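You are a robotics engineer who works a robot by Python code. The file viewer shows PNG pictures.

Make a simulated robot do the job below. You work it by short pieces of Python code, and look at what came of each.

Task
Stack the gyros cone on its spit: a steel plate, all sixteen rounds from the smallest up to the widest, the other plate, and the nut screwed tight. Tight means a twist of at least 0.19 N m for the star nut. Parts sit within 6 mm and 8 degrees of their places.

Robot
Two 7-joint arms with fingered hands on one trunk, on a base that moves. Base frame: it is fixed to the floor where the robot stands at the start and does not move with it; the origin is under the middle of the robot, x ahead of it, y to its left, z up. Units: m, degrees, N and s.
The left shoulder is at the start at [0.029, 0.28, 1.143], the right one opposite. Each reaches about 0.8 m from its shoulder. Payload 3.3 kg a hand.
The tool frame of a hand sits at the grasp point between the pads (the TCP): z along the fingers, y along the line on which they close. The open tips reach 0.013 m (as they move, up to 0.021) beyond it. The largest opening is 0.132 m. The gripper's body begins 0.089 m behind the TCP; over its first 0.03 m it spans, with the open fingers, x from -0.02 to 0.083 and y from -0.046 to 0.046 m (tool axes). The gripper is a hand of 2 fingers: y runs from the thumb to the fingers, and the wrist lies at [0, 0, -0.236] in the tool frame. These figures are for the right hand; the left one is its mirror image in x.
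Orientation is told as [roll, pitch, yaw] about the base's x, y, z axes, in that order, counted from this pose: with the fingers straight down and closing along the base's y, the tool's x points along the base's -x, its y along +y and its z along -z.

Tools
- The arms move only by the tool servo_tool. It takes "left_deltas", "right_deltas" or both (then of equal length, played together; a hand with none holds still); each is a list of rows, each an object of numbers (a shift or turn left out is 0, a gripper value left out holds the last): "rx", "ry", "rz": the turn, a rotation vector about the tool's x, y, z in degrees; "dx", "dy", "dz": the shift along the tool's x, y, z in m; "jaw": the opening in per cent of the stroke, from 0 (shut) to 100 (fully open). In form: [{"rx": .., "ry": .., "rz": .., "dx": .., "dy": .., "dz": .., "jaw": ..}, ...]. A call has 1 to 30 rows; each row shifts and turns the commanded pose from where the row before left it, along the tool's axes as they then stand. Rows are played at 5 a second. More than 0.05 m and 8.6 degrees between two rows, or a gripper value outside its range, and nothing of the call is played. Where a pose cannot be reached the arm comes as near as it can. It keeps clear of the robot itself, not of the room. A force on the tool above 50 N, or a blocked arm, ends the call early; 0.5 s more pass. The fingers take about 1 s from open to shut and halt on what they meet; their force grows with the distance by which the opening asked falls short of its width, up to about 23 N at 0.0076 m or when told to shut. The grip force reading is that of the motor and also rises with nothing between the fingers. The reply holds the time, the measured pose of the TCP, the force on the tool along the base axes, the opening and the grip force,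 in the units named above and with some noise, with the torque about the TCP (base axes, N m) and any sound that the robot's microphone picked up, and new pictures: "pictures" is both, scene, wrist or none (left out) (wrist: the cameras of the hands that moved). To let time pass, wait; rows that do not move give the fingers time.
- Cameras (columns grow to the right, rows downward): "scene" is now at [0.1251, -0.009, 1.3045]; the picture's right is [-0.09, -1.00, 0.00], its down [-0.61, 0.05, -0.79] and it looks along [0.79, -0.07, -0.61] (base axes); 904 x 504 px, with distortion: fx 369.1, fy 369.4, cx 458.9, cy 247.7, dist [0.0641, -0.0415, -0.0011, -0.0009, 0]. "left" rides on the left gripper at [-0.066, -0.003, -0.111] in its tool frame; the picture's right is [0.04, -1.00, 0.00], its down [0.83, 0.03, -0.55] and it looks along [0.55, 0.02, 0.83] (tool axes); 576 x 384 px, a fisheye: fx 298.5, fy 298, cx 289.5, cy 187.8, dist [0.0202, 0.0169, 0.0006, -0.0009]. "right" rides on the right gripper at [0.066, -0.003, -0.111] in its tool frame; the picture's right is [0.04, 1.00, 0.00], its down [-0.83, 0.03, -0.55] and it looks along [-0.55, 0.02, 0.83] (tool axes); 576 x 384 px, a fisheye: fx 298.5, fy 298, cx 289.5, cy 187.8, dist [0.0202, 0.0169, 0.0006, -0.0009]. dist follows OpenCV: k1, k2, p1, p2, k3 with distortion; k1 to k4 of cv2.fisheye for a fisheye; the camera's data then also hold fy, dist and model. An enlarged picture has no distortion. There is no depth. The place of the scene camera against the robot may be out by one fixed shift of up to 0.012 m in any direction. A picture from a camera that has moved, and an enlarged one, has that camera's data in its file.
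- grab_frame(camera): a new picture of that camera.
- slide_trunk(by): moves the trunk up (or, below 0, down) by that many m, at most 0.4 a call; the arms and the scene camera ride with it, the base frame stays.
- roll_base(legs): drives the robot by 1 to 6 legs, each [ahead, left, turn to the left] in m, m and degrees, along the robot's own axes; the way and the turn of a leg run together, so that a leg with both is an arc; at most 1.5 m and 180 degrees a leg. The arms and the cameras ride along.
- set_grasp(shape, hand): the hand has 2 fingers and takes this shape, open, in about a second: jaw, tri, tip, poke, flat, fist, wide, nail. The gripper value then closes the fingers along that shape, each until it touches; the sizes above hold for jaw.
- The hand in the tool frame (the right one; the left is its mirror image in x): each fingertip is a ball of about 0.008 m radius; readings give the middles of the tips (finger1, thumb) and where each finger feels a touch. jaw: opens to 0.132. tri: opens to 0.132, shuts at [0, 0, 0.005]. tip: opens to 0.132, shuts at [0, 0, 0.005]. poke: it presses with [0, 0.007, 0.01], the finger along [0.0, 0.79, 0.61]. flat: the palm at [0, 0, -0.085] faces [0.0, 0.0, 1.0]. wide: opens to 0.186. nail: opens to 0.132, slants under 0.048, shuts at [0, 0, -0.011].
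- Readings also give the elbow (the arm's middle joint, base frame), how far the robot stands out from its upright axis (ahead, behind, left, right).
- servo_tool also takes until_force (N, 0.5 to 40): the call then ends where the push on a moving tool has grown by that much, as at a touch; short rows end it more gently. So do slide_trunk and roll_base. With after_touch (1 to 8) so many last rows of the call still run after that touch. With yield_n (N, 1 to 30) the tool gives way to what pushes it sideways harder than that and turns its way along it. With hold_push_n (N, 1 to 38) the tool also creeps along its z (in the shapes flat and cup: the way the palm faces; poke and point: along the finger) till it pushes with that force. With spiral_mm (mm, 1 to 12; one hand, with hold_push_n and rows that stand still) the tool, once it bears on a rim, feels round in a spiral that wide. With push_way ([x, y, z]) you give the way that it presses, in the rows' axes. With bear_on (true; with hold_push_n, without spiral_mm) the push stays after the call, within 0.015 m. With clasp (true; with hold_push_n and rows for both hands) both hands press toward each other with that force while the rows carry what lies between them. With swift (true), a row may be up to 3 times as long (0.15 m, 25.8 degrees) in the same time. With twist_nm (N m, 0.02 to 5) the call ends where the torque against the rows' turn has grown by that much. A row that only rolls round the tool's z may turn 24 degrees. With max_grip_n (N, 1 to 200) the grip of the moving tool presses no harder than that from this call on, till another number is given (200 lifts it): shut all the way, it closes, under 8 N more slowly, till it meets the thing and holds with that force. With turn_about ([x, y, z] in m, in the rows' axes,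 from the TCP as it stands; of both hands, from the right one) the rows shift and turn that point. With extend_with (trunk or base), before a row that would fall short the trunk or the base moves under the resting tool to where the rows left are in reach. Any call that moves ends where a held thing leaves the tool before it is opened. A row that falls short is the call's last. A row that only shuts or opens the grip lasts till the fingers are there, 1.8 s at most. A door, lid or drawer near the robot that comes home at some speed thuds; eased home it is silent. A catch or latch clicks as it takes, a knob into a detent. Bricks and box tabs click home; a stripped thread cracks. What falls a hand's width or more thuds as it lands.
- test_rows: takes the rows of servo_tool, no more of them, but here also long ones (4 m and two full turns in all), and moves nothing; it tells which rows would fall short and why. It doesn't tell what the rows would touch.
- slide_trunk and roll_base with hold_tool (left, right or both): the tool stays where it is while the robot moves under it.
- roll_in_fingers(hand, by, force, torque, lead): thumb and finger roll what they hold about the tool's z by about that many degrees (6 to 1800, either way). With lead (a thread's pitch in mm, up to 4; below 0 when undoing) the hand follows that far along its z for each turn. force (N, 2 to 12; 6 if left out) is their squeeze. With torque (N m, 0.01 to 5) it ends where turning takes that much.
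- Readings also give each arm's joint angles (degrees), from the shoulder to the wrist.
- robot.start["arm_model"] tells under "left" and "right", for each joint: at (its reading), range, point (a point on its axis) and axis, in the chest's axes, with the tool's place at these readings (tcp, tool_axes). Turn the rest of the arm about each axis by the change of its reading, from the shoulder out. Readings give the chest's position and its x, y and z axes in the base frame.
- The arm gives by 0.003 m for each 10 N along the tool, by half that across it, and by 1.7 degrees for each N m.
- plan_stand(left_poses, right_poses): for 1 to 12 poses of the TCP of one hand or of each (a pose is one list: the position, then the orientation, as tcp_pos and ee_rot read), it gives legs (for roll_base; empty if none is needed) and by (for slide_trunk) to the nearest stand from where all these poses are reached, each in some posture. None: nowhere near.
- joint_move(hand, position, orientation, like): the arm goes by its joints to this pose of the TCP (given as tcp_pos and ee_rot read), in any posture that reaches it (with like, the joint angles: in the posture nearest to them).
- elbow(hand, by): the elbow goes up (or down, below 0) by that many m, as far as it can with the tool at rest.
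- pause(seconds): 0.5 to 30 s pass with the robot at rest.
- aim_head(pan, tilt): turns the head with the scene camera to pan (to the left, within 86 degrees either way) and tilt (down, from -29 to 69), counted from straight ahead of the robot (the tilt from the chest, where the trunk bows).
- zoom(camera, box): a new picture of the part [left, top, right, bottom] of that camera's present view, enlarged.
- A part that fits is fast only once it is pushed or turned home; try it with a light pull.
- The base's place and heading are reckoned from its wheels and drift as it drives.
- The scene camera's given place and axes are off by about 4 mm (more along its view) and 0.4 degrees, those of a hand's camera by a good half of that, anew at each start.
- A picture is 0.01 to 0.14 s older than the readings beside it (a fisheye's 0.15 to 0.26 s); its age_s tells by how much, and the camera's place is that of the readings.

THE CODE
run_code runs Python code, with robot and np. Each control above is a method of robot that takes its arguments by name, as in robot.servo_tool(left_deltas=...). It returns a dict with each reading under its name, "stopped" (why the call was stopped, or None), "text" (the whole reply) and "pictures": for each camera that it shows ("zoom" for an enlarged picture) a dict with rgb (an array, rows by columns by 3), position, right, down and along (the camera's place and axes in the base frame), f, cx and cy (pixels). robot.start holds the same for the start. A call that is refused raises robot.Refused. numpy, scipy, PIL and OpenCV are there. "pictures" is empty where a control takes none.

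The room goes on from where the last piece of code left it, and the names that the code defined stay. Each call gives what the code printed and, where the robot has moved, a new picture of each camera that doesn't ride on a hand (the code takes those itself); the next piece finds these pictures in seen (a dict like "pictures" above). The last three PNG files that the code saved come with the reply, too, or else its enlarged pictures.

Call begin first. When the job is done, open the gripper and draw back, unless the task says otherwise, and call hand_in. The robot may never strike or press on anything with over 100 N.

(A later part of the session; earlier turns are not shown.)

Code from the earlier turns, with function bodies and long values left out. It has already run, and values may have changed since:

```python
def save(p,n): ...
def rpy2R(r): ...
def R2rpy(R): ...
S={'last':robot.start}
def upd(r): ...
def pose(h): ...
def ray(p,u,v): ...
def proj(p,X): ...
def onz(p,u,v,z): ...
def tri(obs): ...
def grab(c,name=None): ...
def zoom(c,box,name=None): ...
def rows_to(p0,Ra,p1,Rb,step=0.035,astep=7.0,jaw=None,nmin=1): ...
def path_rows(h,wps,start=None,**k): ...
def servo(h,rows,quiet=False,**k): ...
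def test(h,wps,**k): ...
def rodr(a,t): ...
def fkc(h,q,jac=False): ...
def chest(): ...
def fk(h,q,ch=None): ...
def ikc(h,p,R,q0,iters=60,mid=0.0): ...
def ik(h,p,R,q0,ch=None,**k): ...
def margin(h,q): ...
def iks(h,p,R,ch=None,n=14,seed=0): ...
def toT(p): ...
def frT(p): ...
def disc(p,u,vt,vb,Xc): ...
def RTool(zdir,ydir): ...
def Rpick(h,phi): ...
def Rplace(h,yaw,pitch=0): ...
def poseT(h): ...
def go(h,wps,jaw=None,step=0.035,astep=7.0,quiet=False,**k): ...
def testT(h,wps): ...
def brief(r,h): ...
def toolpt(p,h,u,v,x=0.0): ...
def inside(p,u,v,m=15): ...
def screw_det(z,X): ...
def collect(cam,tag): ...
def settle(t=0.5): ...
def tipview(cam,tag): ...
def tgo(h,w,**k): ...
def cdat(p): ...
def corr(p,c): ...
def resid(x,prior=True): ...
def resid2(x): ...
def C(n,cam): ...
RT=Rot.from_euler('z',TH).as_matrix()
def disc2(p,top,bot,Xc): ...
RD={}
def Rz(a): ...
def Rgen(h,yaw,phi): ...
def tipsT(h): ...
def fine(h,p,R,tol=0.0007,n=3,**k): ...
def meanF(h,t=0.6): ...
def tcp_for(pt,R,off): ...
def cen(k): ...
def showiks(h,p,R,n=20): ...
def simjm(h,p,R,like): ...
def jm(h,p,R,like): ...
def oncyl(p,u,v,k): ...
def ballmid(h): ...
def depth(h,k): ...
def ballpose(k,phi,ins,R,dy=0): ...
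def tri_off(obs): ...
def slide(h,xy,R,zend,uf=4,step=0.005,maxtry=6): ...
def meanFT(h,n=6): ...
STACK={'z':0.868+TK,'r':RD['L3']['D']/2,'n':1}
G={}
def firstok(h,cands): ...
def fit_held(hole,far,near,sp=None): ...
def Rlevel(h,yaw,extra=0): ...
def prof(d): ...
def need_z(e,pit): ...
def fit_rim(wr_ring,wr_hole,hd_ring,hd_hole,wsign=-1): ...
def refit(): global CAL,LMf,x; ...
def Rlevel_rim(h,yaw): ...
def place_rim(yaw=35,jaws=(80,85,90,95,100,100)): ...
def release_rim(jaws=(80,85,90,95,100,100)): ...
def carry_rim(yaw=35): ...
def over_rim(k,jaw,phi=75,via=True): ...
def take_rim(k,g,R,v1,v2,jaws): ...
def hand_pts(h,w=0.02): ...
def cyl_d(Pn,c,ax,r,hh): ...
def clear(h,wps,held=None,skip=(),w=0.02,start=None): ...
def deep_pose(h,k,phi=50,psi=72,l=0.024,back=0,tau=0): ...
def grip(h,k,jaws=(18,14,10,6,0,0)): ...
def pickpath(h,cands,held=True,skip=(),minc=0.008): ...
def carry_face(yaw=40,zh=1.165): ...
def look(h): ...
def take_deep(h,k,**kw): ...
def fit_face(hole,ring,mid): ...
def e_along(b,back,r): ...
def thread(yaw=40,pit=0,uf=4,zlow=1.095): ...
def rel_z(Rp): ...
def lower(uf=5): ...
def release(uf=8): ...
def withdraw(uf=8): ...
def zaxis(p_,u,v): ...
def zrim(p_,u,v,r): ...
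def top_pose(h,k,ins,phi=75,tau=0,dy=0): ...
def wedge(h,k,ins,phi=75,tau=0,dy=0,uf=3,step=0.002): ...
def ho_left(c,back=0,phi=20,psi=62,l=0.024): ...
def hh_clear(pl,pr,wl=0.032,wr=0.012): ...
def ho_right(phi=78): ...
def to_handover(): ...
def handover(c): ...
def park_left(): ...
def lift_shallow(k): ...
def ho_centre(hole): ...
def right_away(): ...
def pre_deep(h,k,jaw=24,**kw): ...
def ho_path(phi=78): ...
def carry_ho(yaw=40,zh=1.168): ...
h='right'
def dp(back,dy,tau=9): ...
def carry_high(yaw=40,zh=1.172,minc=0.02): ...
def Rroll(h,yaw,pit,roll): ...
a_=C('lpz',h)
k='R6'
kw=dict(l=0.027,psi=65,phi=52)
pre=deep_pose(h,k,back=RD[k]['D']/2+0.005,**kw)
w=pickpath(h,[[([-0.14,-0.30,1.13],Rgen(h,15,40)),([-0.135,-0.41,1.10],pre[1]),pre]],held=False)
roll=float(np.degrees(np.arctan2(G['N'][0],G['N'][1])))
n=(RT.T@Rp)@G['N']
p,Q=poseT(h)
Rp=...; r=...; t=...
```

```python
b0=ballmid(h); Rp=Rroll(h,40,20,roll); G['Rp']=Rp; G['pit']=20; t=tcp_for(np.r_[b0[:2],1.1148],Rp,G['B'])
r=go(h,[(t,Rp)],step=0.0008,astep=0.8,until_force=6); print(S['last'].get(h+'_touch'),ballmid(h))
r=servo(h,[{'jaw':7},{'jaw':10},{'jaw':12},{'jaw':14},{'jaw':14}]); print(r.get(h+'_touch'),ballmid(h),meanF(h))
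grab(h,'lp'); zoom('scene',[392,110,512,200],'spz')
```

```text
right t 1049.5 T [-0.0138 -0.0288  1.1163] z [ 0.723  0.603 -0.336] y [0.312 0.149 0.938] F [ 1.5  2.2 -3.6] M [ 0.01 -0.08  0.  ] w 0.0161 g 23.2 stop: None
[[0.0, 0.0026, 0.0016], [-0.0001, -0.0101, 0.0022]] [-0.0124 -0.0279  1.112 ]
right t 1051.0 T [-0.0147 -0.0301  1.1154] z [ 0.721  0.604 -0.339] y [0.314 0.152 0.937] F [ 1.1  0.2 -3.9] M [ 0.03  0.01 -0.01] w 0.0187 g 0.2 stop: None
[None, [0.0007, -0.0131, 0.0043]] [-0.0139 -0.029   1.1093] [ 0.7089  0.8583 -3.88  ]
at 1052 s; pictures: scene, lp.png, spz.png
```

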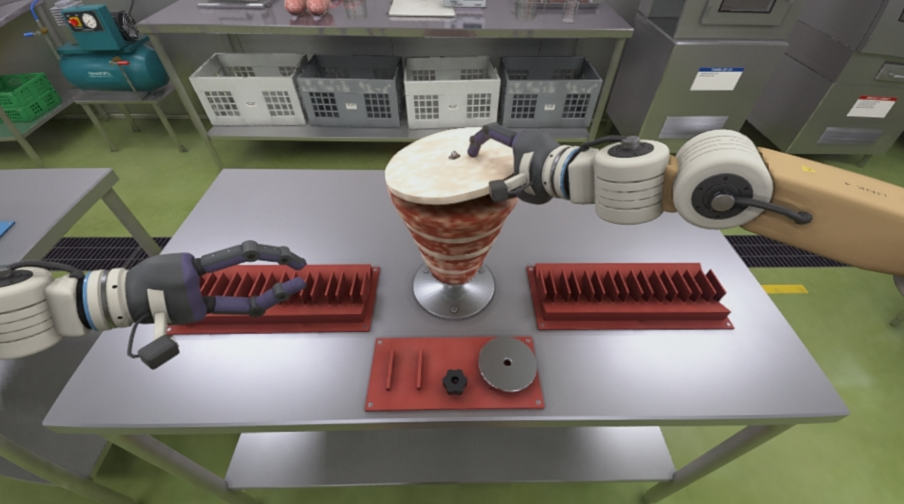

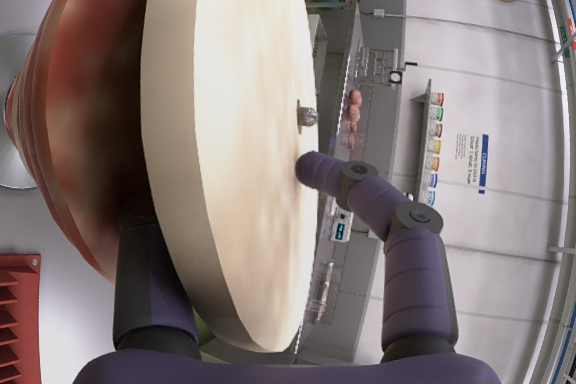

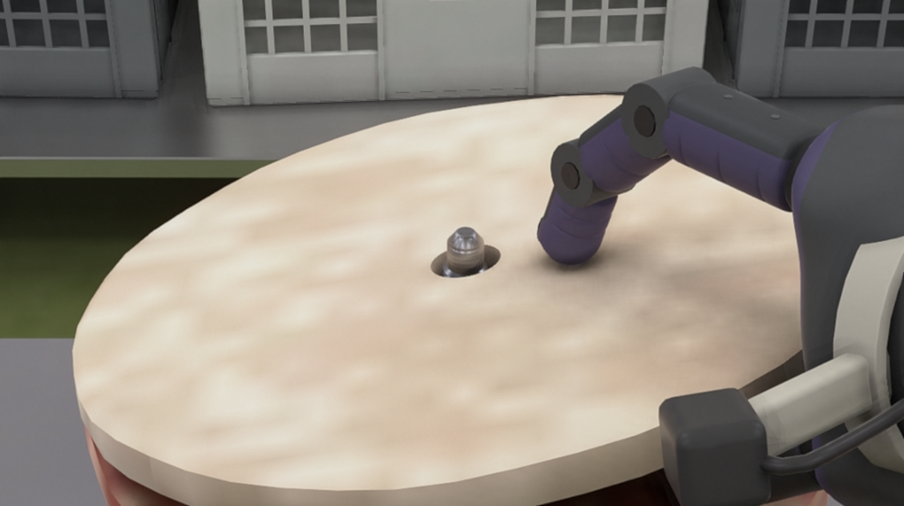

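```python
ok=withdraw(); print(ok)
```

```text
right t 1057.2 T [-0.0893 -0.0913  1.1034] z [ 0.722  0.6   -0.344] y [0.314 0.159 0.936] F [-0.  -0.3 -0.3] M [ 0.05 -0.02 -0.01] w 0.0188 g 0.1 stop: None
None []
{'z': 1.0885, 'r': 0.10887343111533111, 'n': 16}
True
at 1058 s; pictures: scene, lpz.png, spz.png
```

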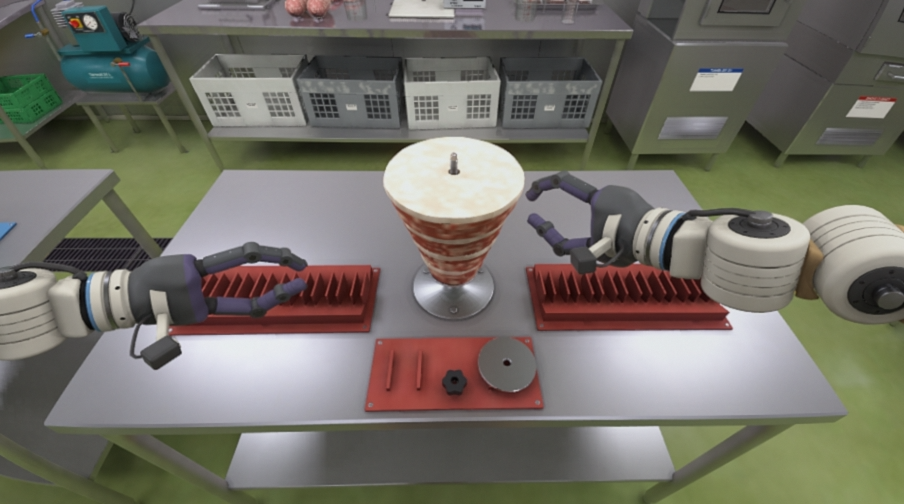

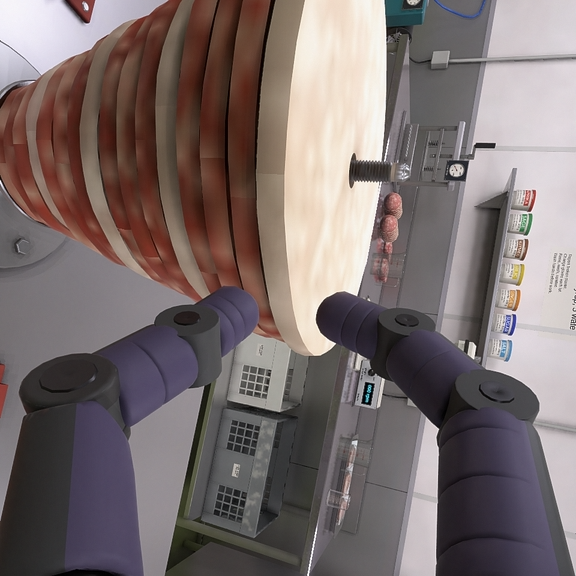

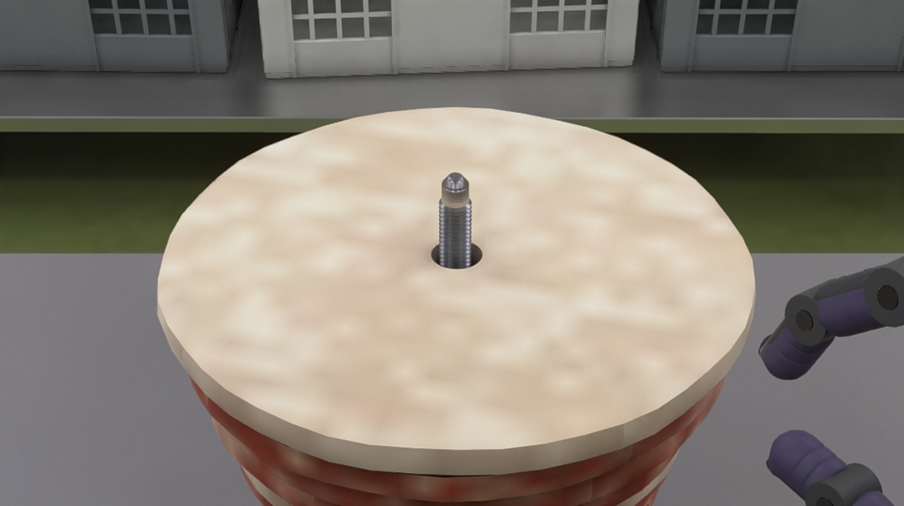

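```python
import inspect
print(poseT('right'),poseT('left'))
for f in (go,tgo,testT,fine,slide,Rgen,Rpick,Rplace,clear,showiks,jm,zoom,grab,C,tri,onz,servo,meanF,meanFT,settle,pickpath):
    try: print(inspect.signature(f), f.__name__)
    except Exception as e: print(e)
grab('scene','s_a')
zoom('scene',[340,300,580,435],'s_b')
```

```text
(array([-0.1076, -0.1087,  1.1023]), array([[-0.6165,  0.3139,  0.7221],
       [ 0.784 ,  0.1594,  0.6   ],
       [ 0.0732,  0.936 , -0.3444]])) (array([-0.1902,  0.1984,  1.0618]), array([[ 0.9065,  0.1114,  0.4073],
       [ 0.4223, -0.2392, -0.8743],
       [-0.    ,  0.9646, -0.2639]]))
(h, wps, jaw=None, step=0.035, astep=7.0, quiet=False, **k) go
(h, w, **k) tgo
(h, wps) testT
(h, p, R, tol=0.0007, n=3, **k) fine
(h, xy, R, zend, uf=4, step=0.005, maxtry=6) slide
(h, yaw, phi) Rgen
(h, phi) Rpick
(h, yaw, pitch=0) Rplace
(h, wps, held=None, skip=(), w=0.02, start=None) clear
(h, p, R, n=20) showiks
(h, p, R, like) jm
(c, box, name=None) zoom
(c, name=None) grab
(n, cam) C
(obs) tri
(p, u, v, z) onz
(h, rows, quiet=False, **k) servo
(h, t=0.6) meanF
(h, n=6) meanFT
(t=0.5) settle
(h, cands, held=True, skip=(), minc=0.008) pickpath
at 1058 s; pictures: s_a.png, s_b.png
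```

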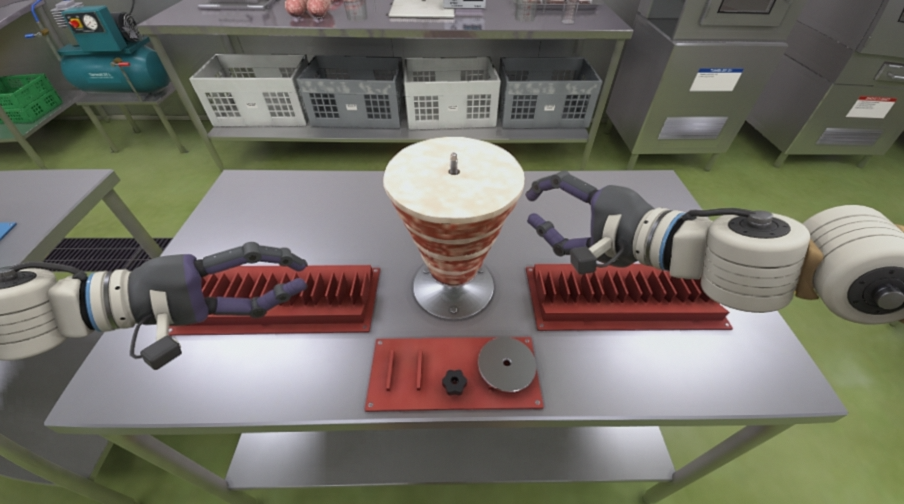

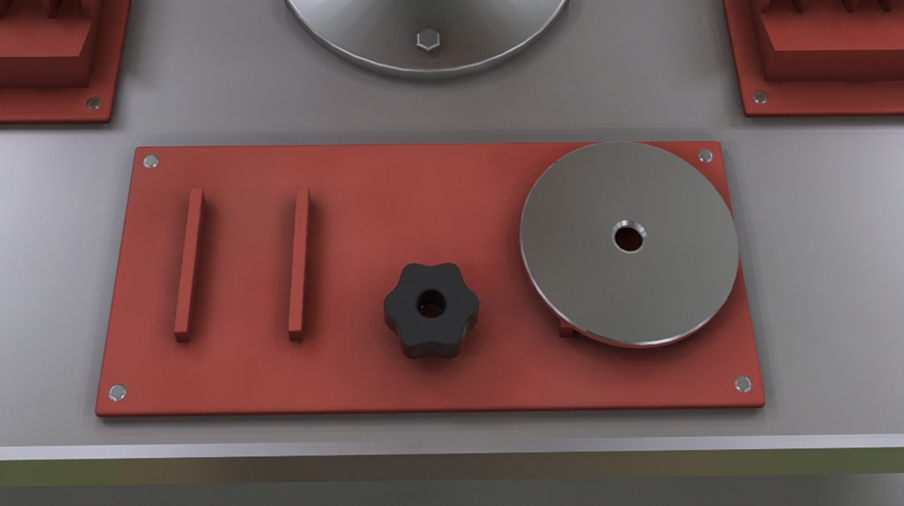

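```python
h='right'
print(toT(onz(C('s_b','scene'),629,235,0.823)), toT(onz(C('s_b','scene'),431,303,0.8325)))
for yaw,phi in [(65,45),(40,45),(40,60),(0,60),(0,90),(30,90),(60,90),(90,90)]:
    print(yaw,phi,'pick'); showiks(h,[-0.185,-0.091,0.825],Rgen(h,yaw,phi),n=10)
    print('   place'); showiks(h,[0,0,1.13],Rgen(h,yaw,phi),n=10)
```

```text
[-0.1846 -0.0908  0.823 ] [-0.2201  0.0002  0.8325]
65 45 pick
    [ 47.  39. -78.  91. -31.  -9. -38.] m 53.0 [-0.4  -0.43  1.1 ]
    [ 30.  31. -46.  89. -50. -17. -52.] m 34.0 [-0.44 -0.4   1.05]
   place
    [103.   3. -99.  40. -49.  32. -12.] m 26.0 [-0.3  -0.26  1.32]
40 45 pick
    [ 38.  38. -77. 104. -15. -38. -27.] m 40.0 [-0.43 -0.43  1.07]
    [  6.  17. -25. 102. -37. -46. -60.] m 40.0 [-0.53 -0.34  0.99]
   place
    [101.   9. -88.  65. -54.  -4.  16.] m 30.0 [-0.3  -0.29  1.32]
40 60 pick
    [ 55.  29. -82.  98. -47. -39.   2.] m 37.0 [-0.37 -0.39  1.11]
    [ 35.  24. -51.  96. -60. -49. -15.] m 24.0 [-0.41 -0.37  1.05]
    [ 21.  11. -25.  95. -67. -62. -35.] m 17.0 [-0.46 -0.31  1.  ]
    [ 10.  -7.  -2.  97. -57. -76. -71.] m 16.0 [-0.51 -0.23  0.98]
   place
    [ 113.  -14. -124.   32.  -50.   38.   25.] m 9.0 [-0.32 -0.18  1.36]
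0 60 pick
    [ 21.   8. -61.  97.  41. -83. -71.] m 31.0 [-0.47 -0.28  1.  ]
    [ 67.  10. -99.  92. -69. -53.  75.] m 15.0 [-0.32 -0.29  1.14]
   place
0 90 pick
    [  80.   -1. -109.   60.  -69.    0.   61.] m 15.0 [-0.3  -0.24  1.2 ]
    [  29.  -11.  -31.   73.   26. -104.  -85.] m 11.0 [-0.42 -0.2   1.03]
    [  27.  -12.  -19.   74.   -7. -104.  -61.] m 11.0 [-0.43 -0.2   1.03]
   place
30 90 pick
    [  80.   -1. -109.   60.  -69.    0.   32.] m 15.0 [-0.3  -0.24  1.2 ]
    [  28.  -11.  -26.   74.   11. -104. -104.] m 11.0 [-0.43 -0.2   1.03]
   place
60 90 pick
    [  80.   -1. -109.   60.  -69.    0.    2.] m 15.0 [-0.3  -0.24  1.2 ]
    [  28.  -13.  -16.   74.  -17. -104. -114.] m 10.0 [-0.43 -0.19  1.03]
   place
90 90 pick
    [  80.   -1. -109.   60.  -69.    0.  -28.] m 15.0 [-0.3  -0.24  1.2 ]
   place
at 1058 s; pictures: none, as the robot has not moved
```

```python
h='right'
Rg=Rgen(h,65,45); zg=(RT.T@Rg)[:,2]
PC=np.array([-0.185,-0.091,0.8205])
pre=PC-0.0055*zg-0.07*zg+np.array([0,0,0.02])
print(pre)
p,Q=poseT(h)
c=[[(p-0.05*Q[:,2]+[0,-0.02,0],None),([-0.19,-0.2,1.0],Rgen(h,55,40)),(pre,Rg)],
   [(p-0.05*Q[:,2]+[0,-0.02,0],None),([-0.17,-0.2,1.0],Rplace(h,60,35)),([-0.19,-0.18,0.97],Rg),(pre,Rg)]]
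w=pickpath(h,c,held=False,minc=0.012)
```

```text
[-0.2076 -0.1394  0.8939]
0 [(0.036, 'stack', 0, 'hand0'), (0.082, 'table', 2, 'hand0'), (0.128, 'spit', 0, 'hand0')]
at 1058 s; pictures: scene
```

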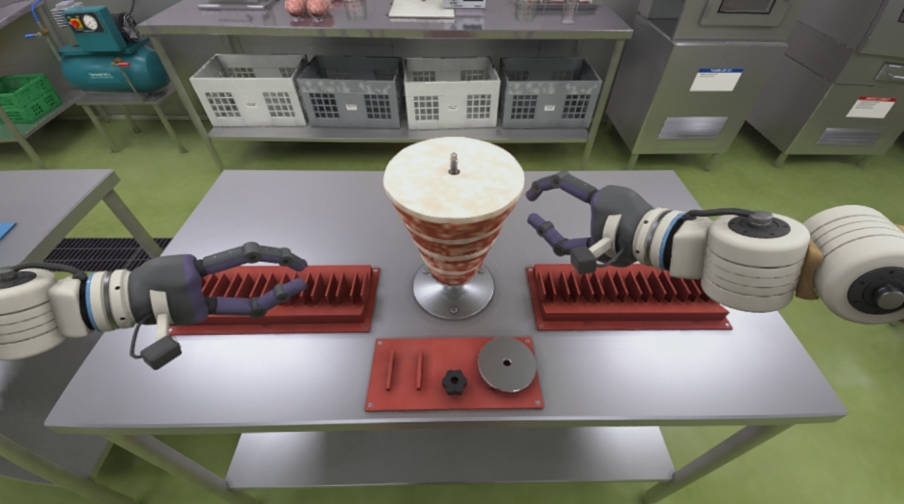

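```python
tgo(h,w)
r=servo(h,[{'jaw':92}]); print(r[h+'_joint angles'])
settle(0.5)
grab('right','r1'); zoom('right',[130,60,450,380],'r1z'); zoom('scene',[400,290,600,420],'s1z')
```

```text
right t 1063.4 T [-0.2074 -0.1391  0.896 ] z [ 0.298  0.641 -0.707] y [-0.906  0.424  0.004] F [ 0.6  0.7 -0.1] M [-0.02  0.01  0.03] w 0.0194 g 0.0 stop: None
right t 1064.8 T [-0.2073 -0.1392  0.8961] z [ 0.297  0.643 -0.706] y [-0.906  0.423  0.005] F [ 0.5 -0.5 -0.3] M [ 0.01 -0.03  0.04] w 0.1223 g 0.1 stop: None
[68.1, 54.1, -98.4, 111.1, -24.8, -7.1, -23.5]
at 1065 s; pictures: scene, r1.png, r1z.png, s1z.png
```

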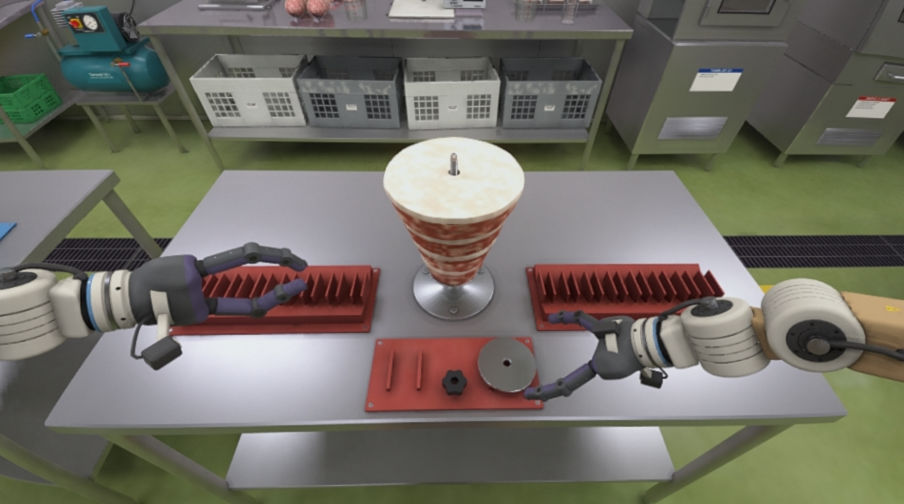

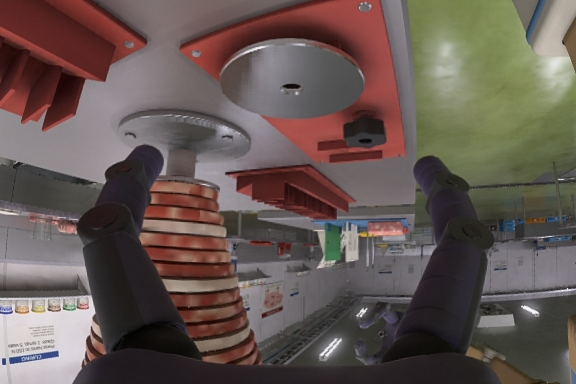

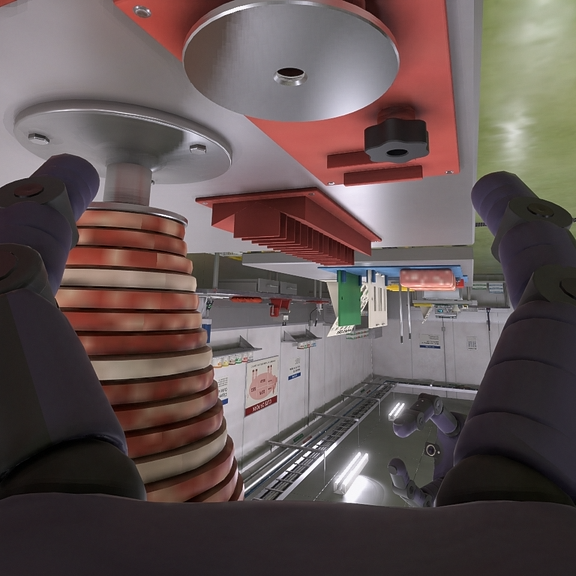

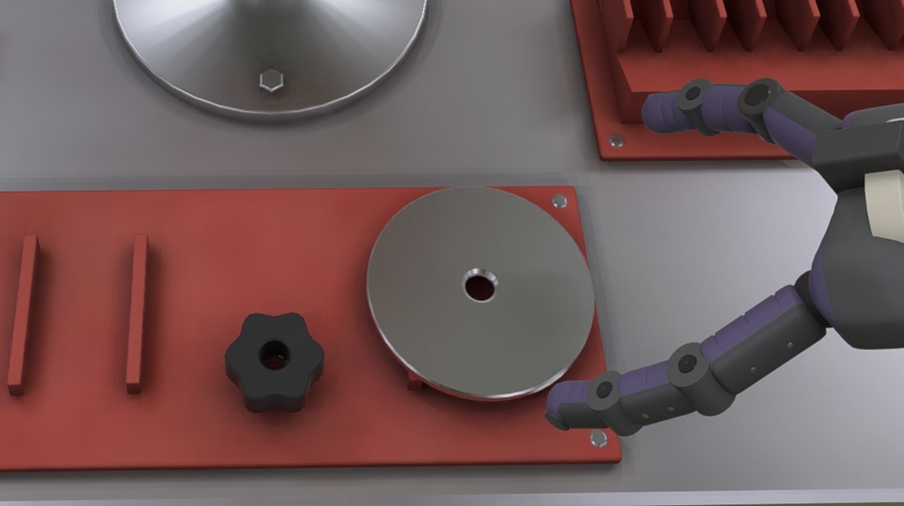

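```python
zoom('right',[210,10,380,180],'r2z'); zoom('right',[325,90,405,170],'r3z')
```

```text
at 1065 s; pictures: r2z.png, r3z.png
```

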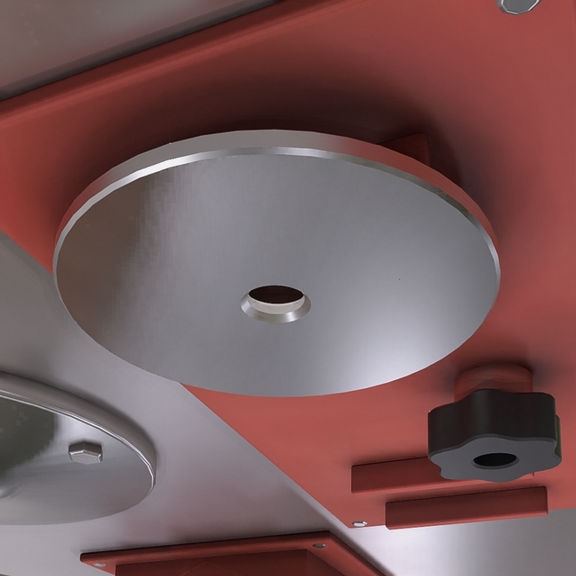

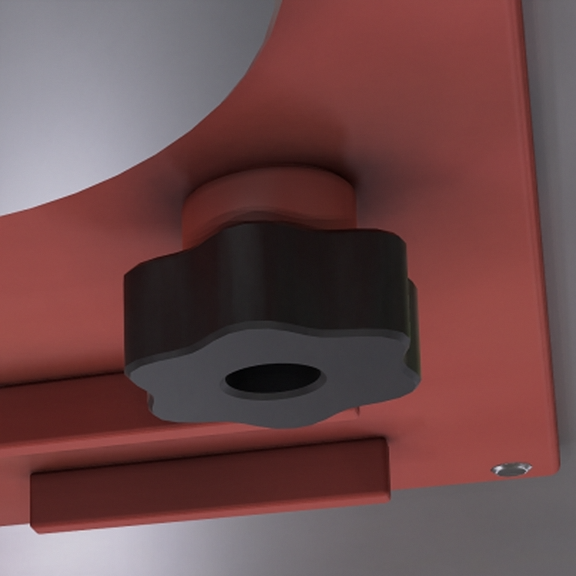

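```python
X,e=tri([(C('r2z','right'),276,304),(C('s1z','scene'),480,285)]); print('plate',toT(X),e); PL=toT(X)
X,e=tri([(C('r3z','right'),273,378),(C('s1z','scene'),275,354)]); print('nut',toT(X),e); NT=toT(X)
c=C('r3z','right')
def hz(c,u,v,ctr,rad):
    # z of ray where it meets the near side of cylinder
    o,d=ray(c,u,v); o=toT(o); d=d@RT; oc=o[:2]-ctr[:2]; a=d[:2]@d[:2]; b=oc@d[:2]; disc=b*b-a*(oc@oc-rad*rad)
    t=(-b-np.sqrt(max(disc,0)))/a; return o+t*d
print('knob top edge',hz(c,265,322,NT,0.0205),'knob bottom edge',hz(c,265,222,NT,0.0205),'hub bottom',hz(c,270,166,NT,0.0125))
for u,v in [(181,215),(356,205),(124,330),(420,330)]:
    o,d=ray(c,u,v); o=toT(o); d=d@RT; oc=o[:2]-NT[:2]; n=np.array([-d[1],d[0]])/np.hypot(*d[:2]); print(u,v,oc@n)
cs=C('s1z','scene')
lob=[(252,314),(298,313),(324,353),(301,397),(250,398),(225,358)]
for u,v in lob:
    q=toT(onz(cs,u,v,NT[2]))-toT(onz(cs,275,354,NT[2])); print(np.hypot(*q[:2]).round(4),np.degrees(np.arctan2(q[1],q[0])).round(1))
```

```text
plate [-0.1867 -0.0904  0.8248] [0.0004602409515780373, 0.00046024095157797185]
nut [-0.2212 -0.0002  0.8341] [0.00031356302785370816, 0.00031356302785371423]
knob top edge [-0.2237 -0.0205  0.834 ] knob bottom edge [-0.224  -0.0205  0.8204] hub bottom [-0.2237 -0.0124  0.8087]
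181 215 -0.011602164124274832
356 205 0.01201383700115373
124 330 -0.01970470715084003
420 330 0.019574081527050684
0.0202 28.4
0.0205 -29.0
0.0204 -89.5
0.0211 -150.4
0.0212 150.7
0.0208 94.0
at 1065 s; pictures: none, as the robot has not moved
```

```python
PC=np.array([-0.186,-0.0905,0.8218])
tg=PC-0.0055*zg
tgo(h,[(tg+[0,0,0.03],Rg)],step=0.02)
r=go(h,[(tg,Rg)],step=0.008,until_force=4)
fine(h,tg,Rg,until_force=4)
print(tipsT(h))
grab('right','r4'); zoom('right',[130,30,450,350],'r4z'); zoom('scene',[420,300,600,420],'s4z')
```

```text
right t 1066.7 T [-0.1897 -0.0935  0.8534] z [ 0.298  0.638 -0.71 ] y [-0.908  0.42  -0.004] F [-0.2  0.2  0.3] M [-0.04  0.03  0.02] w 0.1223 g 0.0 stop: None
right t 1068.2 T [-0.1874 -0.0935  0.825 ] z [ 0.297  0.643 -0.706] y [-0.907  0.42   0.001] F [ 0.5 -0.  -0.4] M [-0.04  0.02  0.03] w 0.1223 g 0.0 stop: None
right t 1069.3 T [-0.188  -0.0938  0.8256] z [ 0.304  0.64  -0.706] y [-0.903  0.43   0.001] F [ 0.5 -0.3  0.7] M [-0.02  0.02  0.02] w 0.1223 g 0.2 stop: None
[[-0.2477 -0.0611  0.8216]
 [-0.1235 -0.1205  0.8218]]
at 1069 s; pictures: scene, r4.png, r4z.png, s4z.png
```

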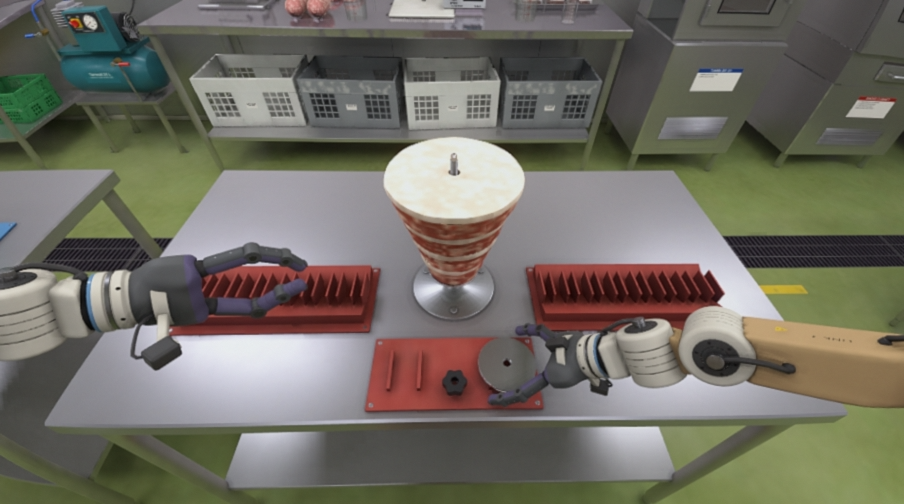

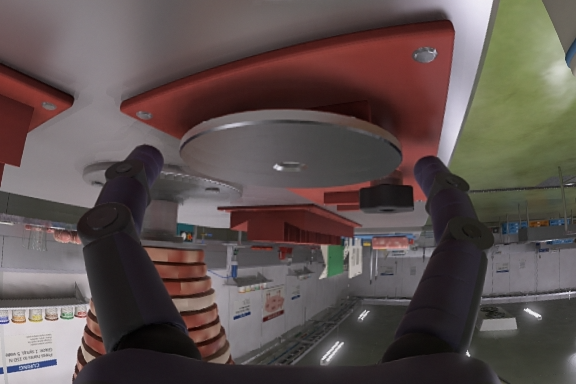

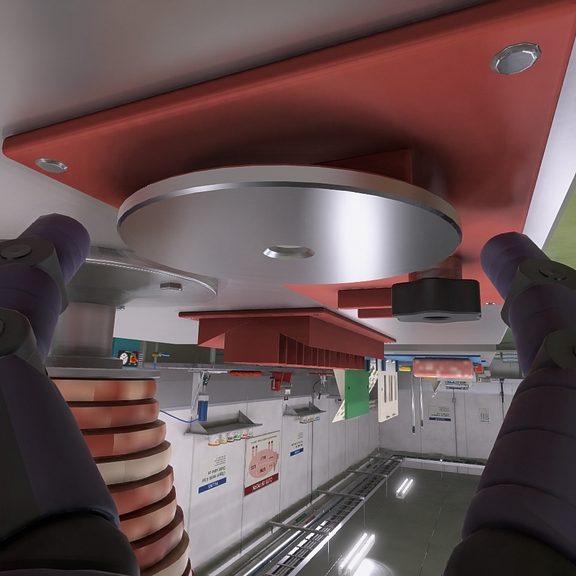

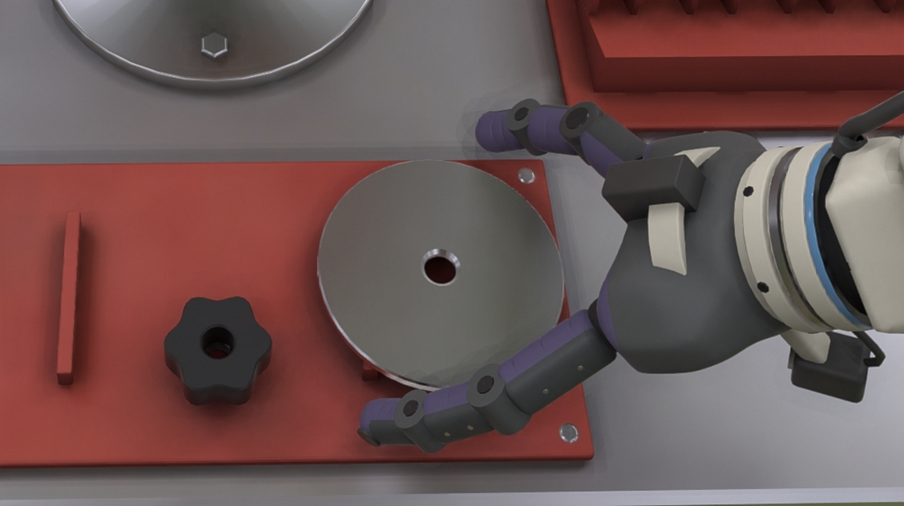

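```python
X,e=tri([(C('r4z','right'),289,252),(C('s4z','scene'),440.5,266)]); print('plate',toT(X),e)
X2,e=tri([(C('r4z','right'),289,252),(C('r2z','right'),276,304)]); print('plate ww',toT(X2),e)
print(ballmid(h))
cs=C('s4z','scene'); print(proj(cs,[frT(t) for t in tipsT(h)]))
```

```text
plate [-0.1851 -0.0907  0.8226] [0.00037399704808442245, 0.0003739970480842573]
plate ww [-0.1838 -0.0848  0.8207] [0.0008203939657892717, 0.0008203939657895086]
[-0.1856 -0.0908  0.8217]
[[380.2216 422.7654]
 [493.1865 135.0373]]
at 1069 s; pictures: none, as the robot has not moved
```

```python
PC=np.array([-0.1853,-0.0903,0.8206]); tg=PC-0.0055*zg
fine(h,tg,Rg,tol=0.0005,until_force=4); print(ballmid(h))
F0,M0=meanFT(h,4)
r=servo(h,[{'jaw':82},{'jaw':78},{'jaw':74},{'jaw':70},{'jaw':66},{},{}])
print(tipsT(h), ballmid(h))
p,Q=poseT(h)
r=go(h,[(p+[0,0,0.02],None)],step=0.005)
F1,M1=meanFT(h,4); print(F1-F0,M1-M0)
grab('right','r5'); zoom('right',[130,30,450,350],'r5z'); zoom('scene',[420,300,600,420],'s5z')
```

```text
right t 1070.4 T [-0.1869 -0.0936  0.8247] z [ 0.298  0.643 -0.706] y [-0.907  0.422  0.001] F [-0.4 -0.4 -0.4] M [-0.03  0.03  0.02] w 0.1223 g 0.0 stop: None
[-0.1845 -0.0906  0.8208]
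right t 1074.6 T [-0.1869 -0.0934  0.8247] z [ 0.296  0.643 -0.706] y [-0.907  0.421  0.002] F [0.8 1.  1. ] M [0.02 0.   0.01] w 0.0923 g 17.5 stop: None
[[-0.2338 -0.0666  0.8207]
 [-0.1354 -0.113   0.8209]] [-0.1846 -0.0898  0.8208]
right t 1075.9 T [-0.1869 -0.094   0.8436] z [ 0.298  0.643 -0.706] y [-0.907  0.422  0.001] F [ 0.4 -0.1 -2.5] M [0.   0.03 0.  ] w 0.0928 g 18.4 stop: None
[ 0.3164  0.4307 -3.325 ] [ 0.0113 -0.0054  0.0125]
at 1077 s; pictures: scene, r5.png, r5z.png, s5z.png
```

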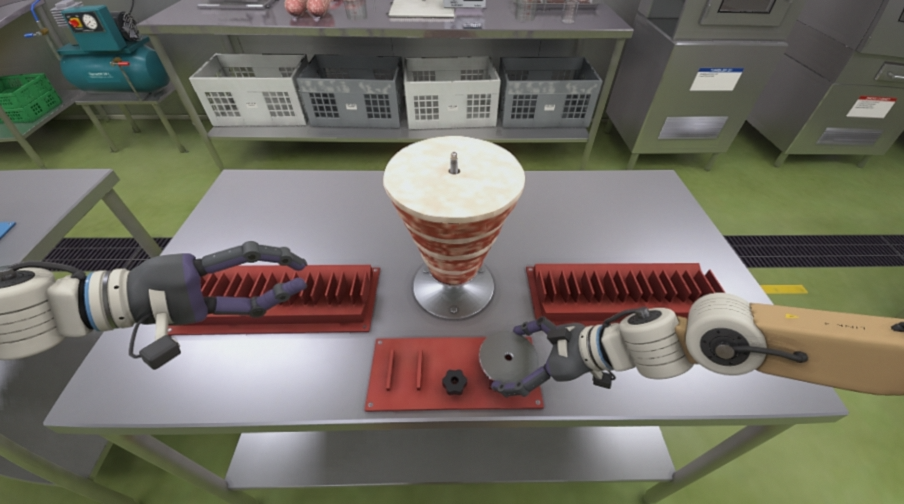

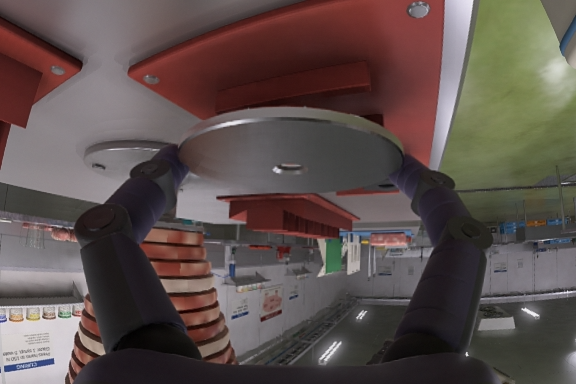

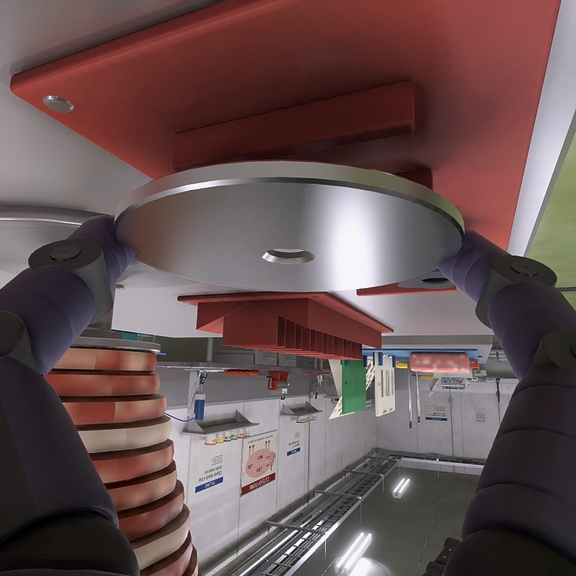

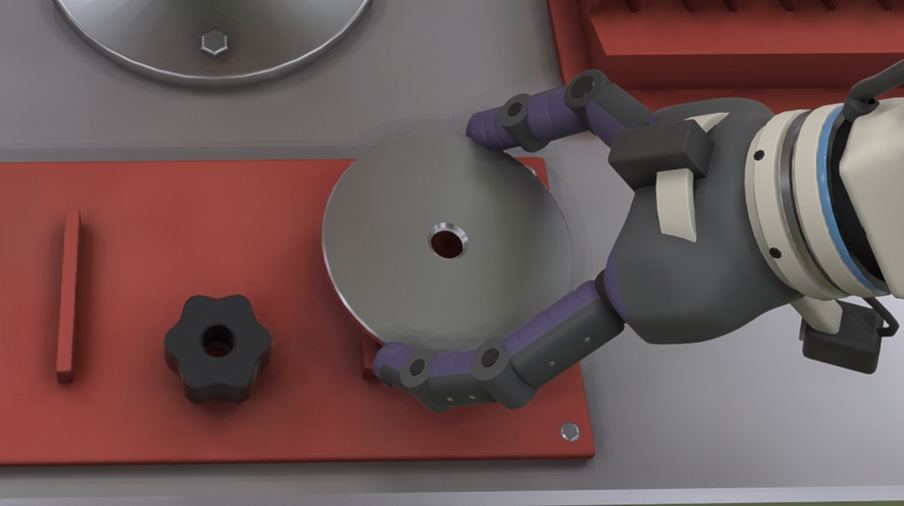

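```python
r=servo(h,[{'jaw':62},{},{}])
from scipy.optimize import least_squares
zoom('right',[160,40,420,300],'r6z'); zoom('scene',[440,300,580,400],'s6z')
```

```text
right t 1078.0 T [-0.1869 -0.0938  0.8434] z [ 0.296  0.643 -0.706] y [-0.907  0.421  0.002] F [ 0.2 -0.1 -2.7] M [-0.02 -0.    0.01] w 0.0919 g 22.9 stop: None
at 1078 s; pictures: scene, r6z.png, s6z.png
```

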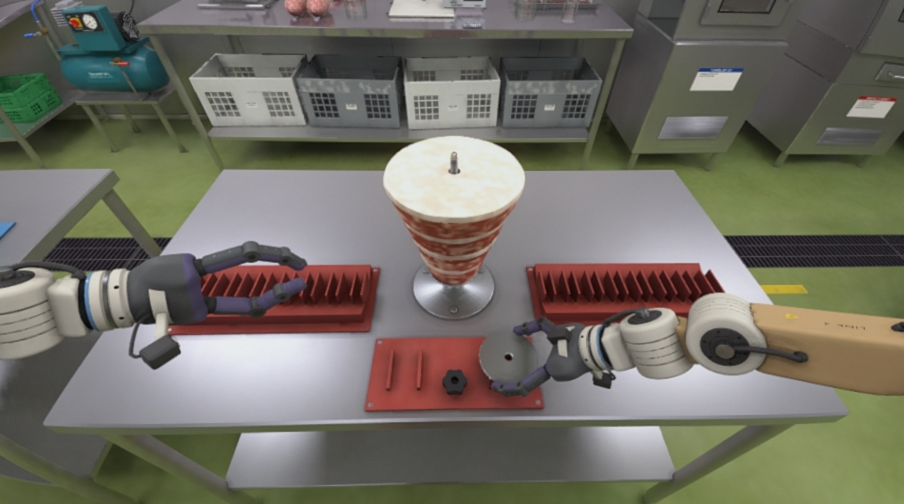

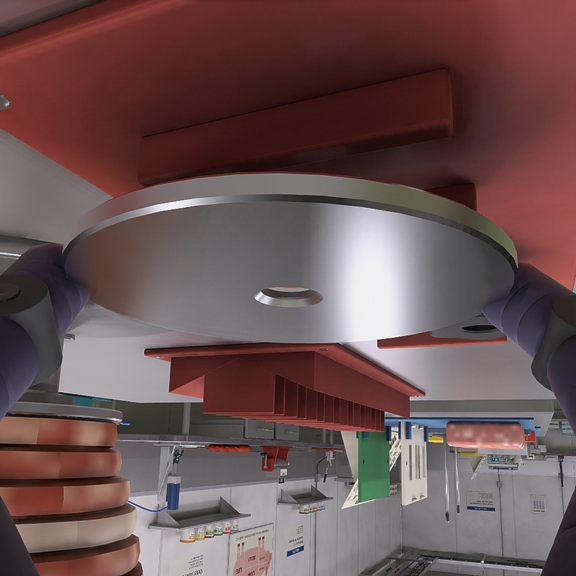

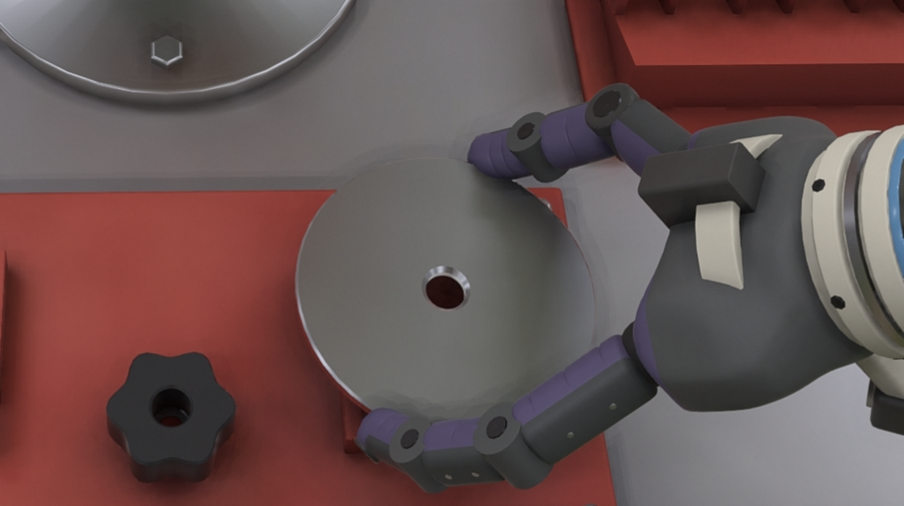

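```python
c=C('r6z','right')
X,e=tri([(c,288,297),(C('s6z','scene'),446,288)]); HT=toT(X); print(HT,e)
edge=[(65,262),(100,228),(150,212),(220,203),(290,201),(360,206),(430,219),(490,243),(513,272),(480,312),(400,336),(300,343),(200,336),(120,315)]
def res(x):
    ctr=x[:3]; n=np.array([x[3],x[4],1.]); n/=np.linalg.norm(n); out=[]
    for u,v in edge:
        o,d=ray(c,u,v); o=toT(o); d=d@RT; t=((ctr-o)@n)/(d@n); out.append(np.linalg.norm(o+t*d-ctr)-0.0492)
    o,d=ray(c,288,297); o=toT(o); d=d@RT; w=ctr-o; out+=list(10*(w-d*(w@d)))
    return out
s=least_squares(res,np.r_[HT,0,0]); print(s.x,np.abs(s.fun).max(),np.degrees(s.x[3:]))
p,Q=poseT(h); PO=Q.T@((HT+s.x[:3])/2-p); print('off',Q.T@(HT-p),Q.T@(s.x[:3]-p))
n=np.array([s.x[3],s.x[4],1.]); n/=np.linalg.norm(n); PN=Q.T@n; print('n tool',PN, np.degrees(np.arctan2(-PN[2],-PN[0])))
for yaw in (40,50,55):
    R2=Rgen(h,yaw,45)
    w=[([-0.19,-0.10,0.90],Rg),([-0.18,-0.12,1.03],Rgen(h,55,45)),([-0.15,-0.11,1.15],R2),([0,0,1.15],R2),([0,0,1.095],R2)]
    print(yaw,testT(h,w)[:200],clear(h,w[:4],w=0.1))
```

```text
[-0.1857 -0.0912  0.8424] [0.0005006069391602174, 0.0005006069391601689]
[-0.1863 -0.0915  0.8423 -0.0204 -0.0326] 0.0005312930377943045 [-1.1701 -1.8683]
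off [-0.0013  0.      0.0027] [-0.0009  0.0004  0.0025]
n tool [-0.6809  0.0073 -0.7324] 47.08601067777826
40 every row is in reach
right fingertips at the last pose, as now bent (base frame): [[0.863, 0.031, 1.092], [0.962, -0.014, 1.092]] [(0.032, 'table', 0, 'hand6'), (0.05, 'spit', 3, 'hand6'), (0.05, 'stack', 3, 'hand0')]
50 every row is in reach
right fingertips at the last pose, as now bent (base frame): [[0.859, 0.023, 1.092], [0.964, -0.005, 1.092]] [(0.032, 'table', 0, 'hand6'), (0.048, 'spit', 3, 'hand6'), (0.05, 'stack', 3, 'hand0')]
55 every row is in reach
right fingertips at the last pose, as now bent (base frame): [[0.858, 0.018, 1.092], [0.965, 0.0, 1.092]] [(0.032, 'table', 0, 'hand6'), (0.046, 'spit', 3, 'hand6'), (0.05, 'stack', 3, 'hand0')]
at 1078 s; pictures: scene
```

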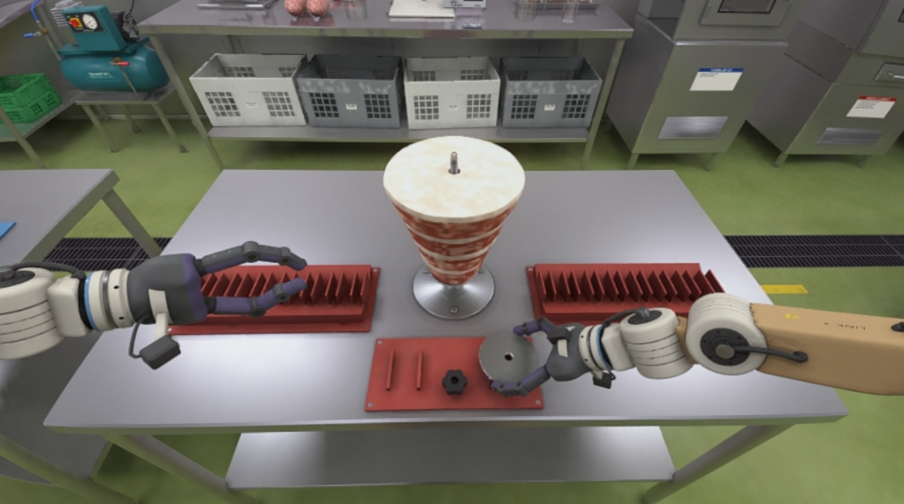

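```python
R2=Rgen(h,45,47)
tp=tcp_for([0,0,1.147],R2,PO)
w=[([-0.19,-0.10,0.90],Rg),([-0.18,-0.12,1.03],Rgen(h,55,46)),([-0.17,-0.12,1.15],R2),(tp+[-0.02,-0.02,0.003],R2),(tp,R2)]
tgo(h,w,step=0.022,astep=4)
fine(h,tp,R2); settle(0.5)
grab('right','r7'); zoom('right',[200,70,380,250],'r7z'); zoom('scene',[384,90,534,190],'s7z')
```

```text
right t 1084.4 T [-0.0049 -0.0024  1.1481] z [ 0.485  0.484 -0.729] y [-0.709  0.705 -0.004] F [-0.7 -0.7 -3.8] M [ 0.02 -0.01  0.01] w 0.0918 g 22.8 stop: None
right t 1086.2 T [-0.0014 -0.0023  1.1486] z [ 0.482  0.48  -0.733] y [-0.706  0.709  0.   ] F [ 0.4  0.2 -3. ] M [-0.03  0.04 -0.01] w 0.092 g 22.9 stop: None
at 1087 s; pictures: scene, r7.png, r7z.png, s7z.png
```

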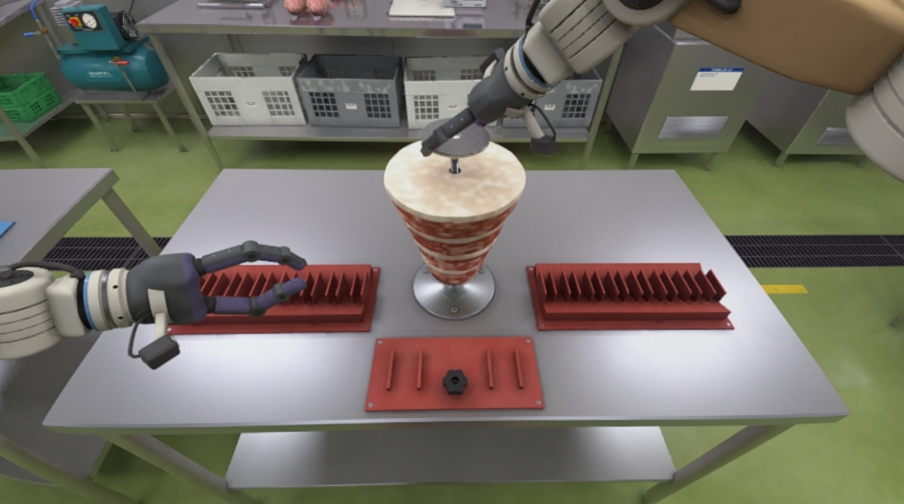

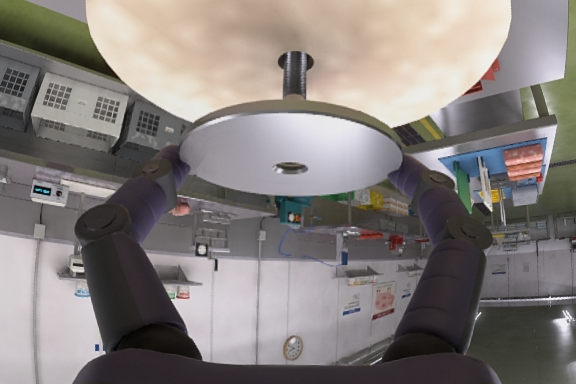

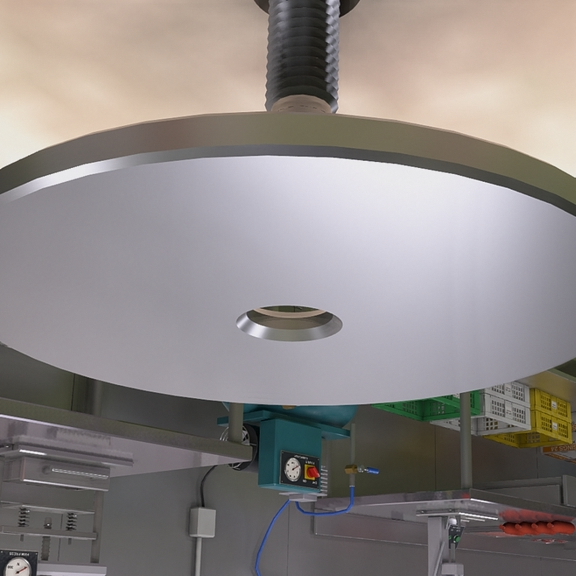

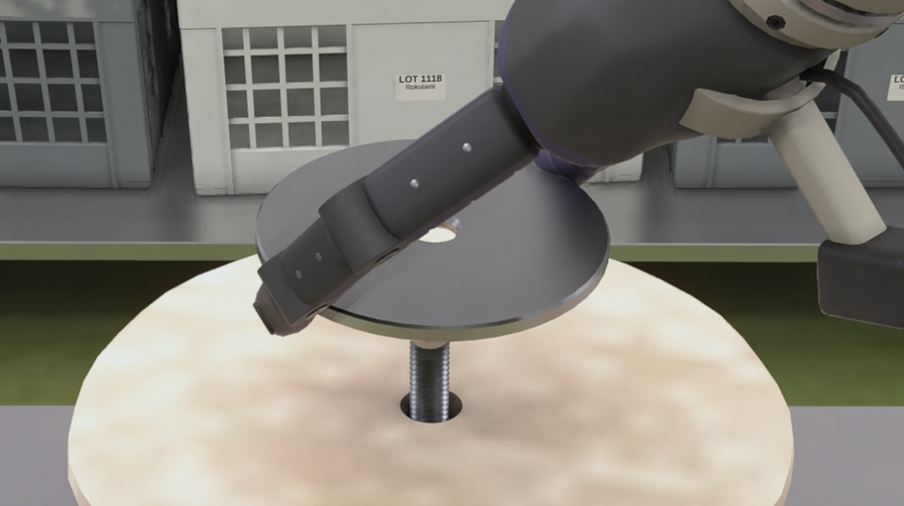

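```python
def lat(c,u,v):
    o,d=ray(c,u,v); o=toT(o); d=d@RT; n=np.array([-d[1],d[0]])/np.hypot(*d[:2]); return n,o[:2]@n
def xy2(a,b):
    (n1,c1),(n2,c2)=a,b; return np.linalg.solve([n1,n2],[c1,c2])
cw=C('r7z','right'); cs=C('s7z','scene')
sp=xy2(lat(cw,302,100),lat(cs,429.5,346)); ho=xy2(lat(cw,289,323),lat(cs,433,227))
print('spit',sp,'hole',ho, 'd',sp-ho, xy2(lat(cw,304.5,10),lat(cs,431,410)))
print(toT(tri([(cw,289,323),(cs,433,227)])[0]))
p,Q=poseT(h); print(p+Q@PO)
```

```text
spit [-0.0003 -0.0003] hole [ 0.0003 -0.0012] d [-0.0006  0.0009] [-0.0008 -0.0008]
[ 0.0002 -0.0012  1.1465]
[ 0.0001 -0.0002  1.1474]
at 1087 s; pictures: none, as the robot has not moved
```

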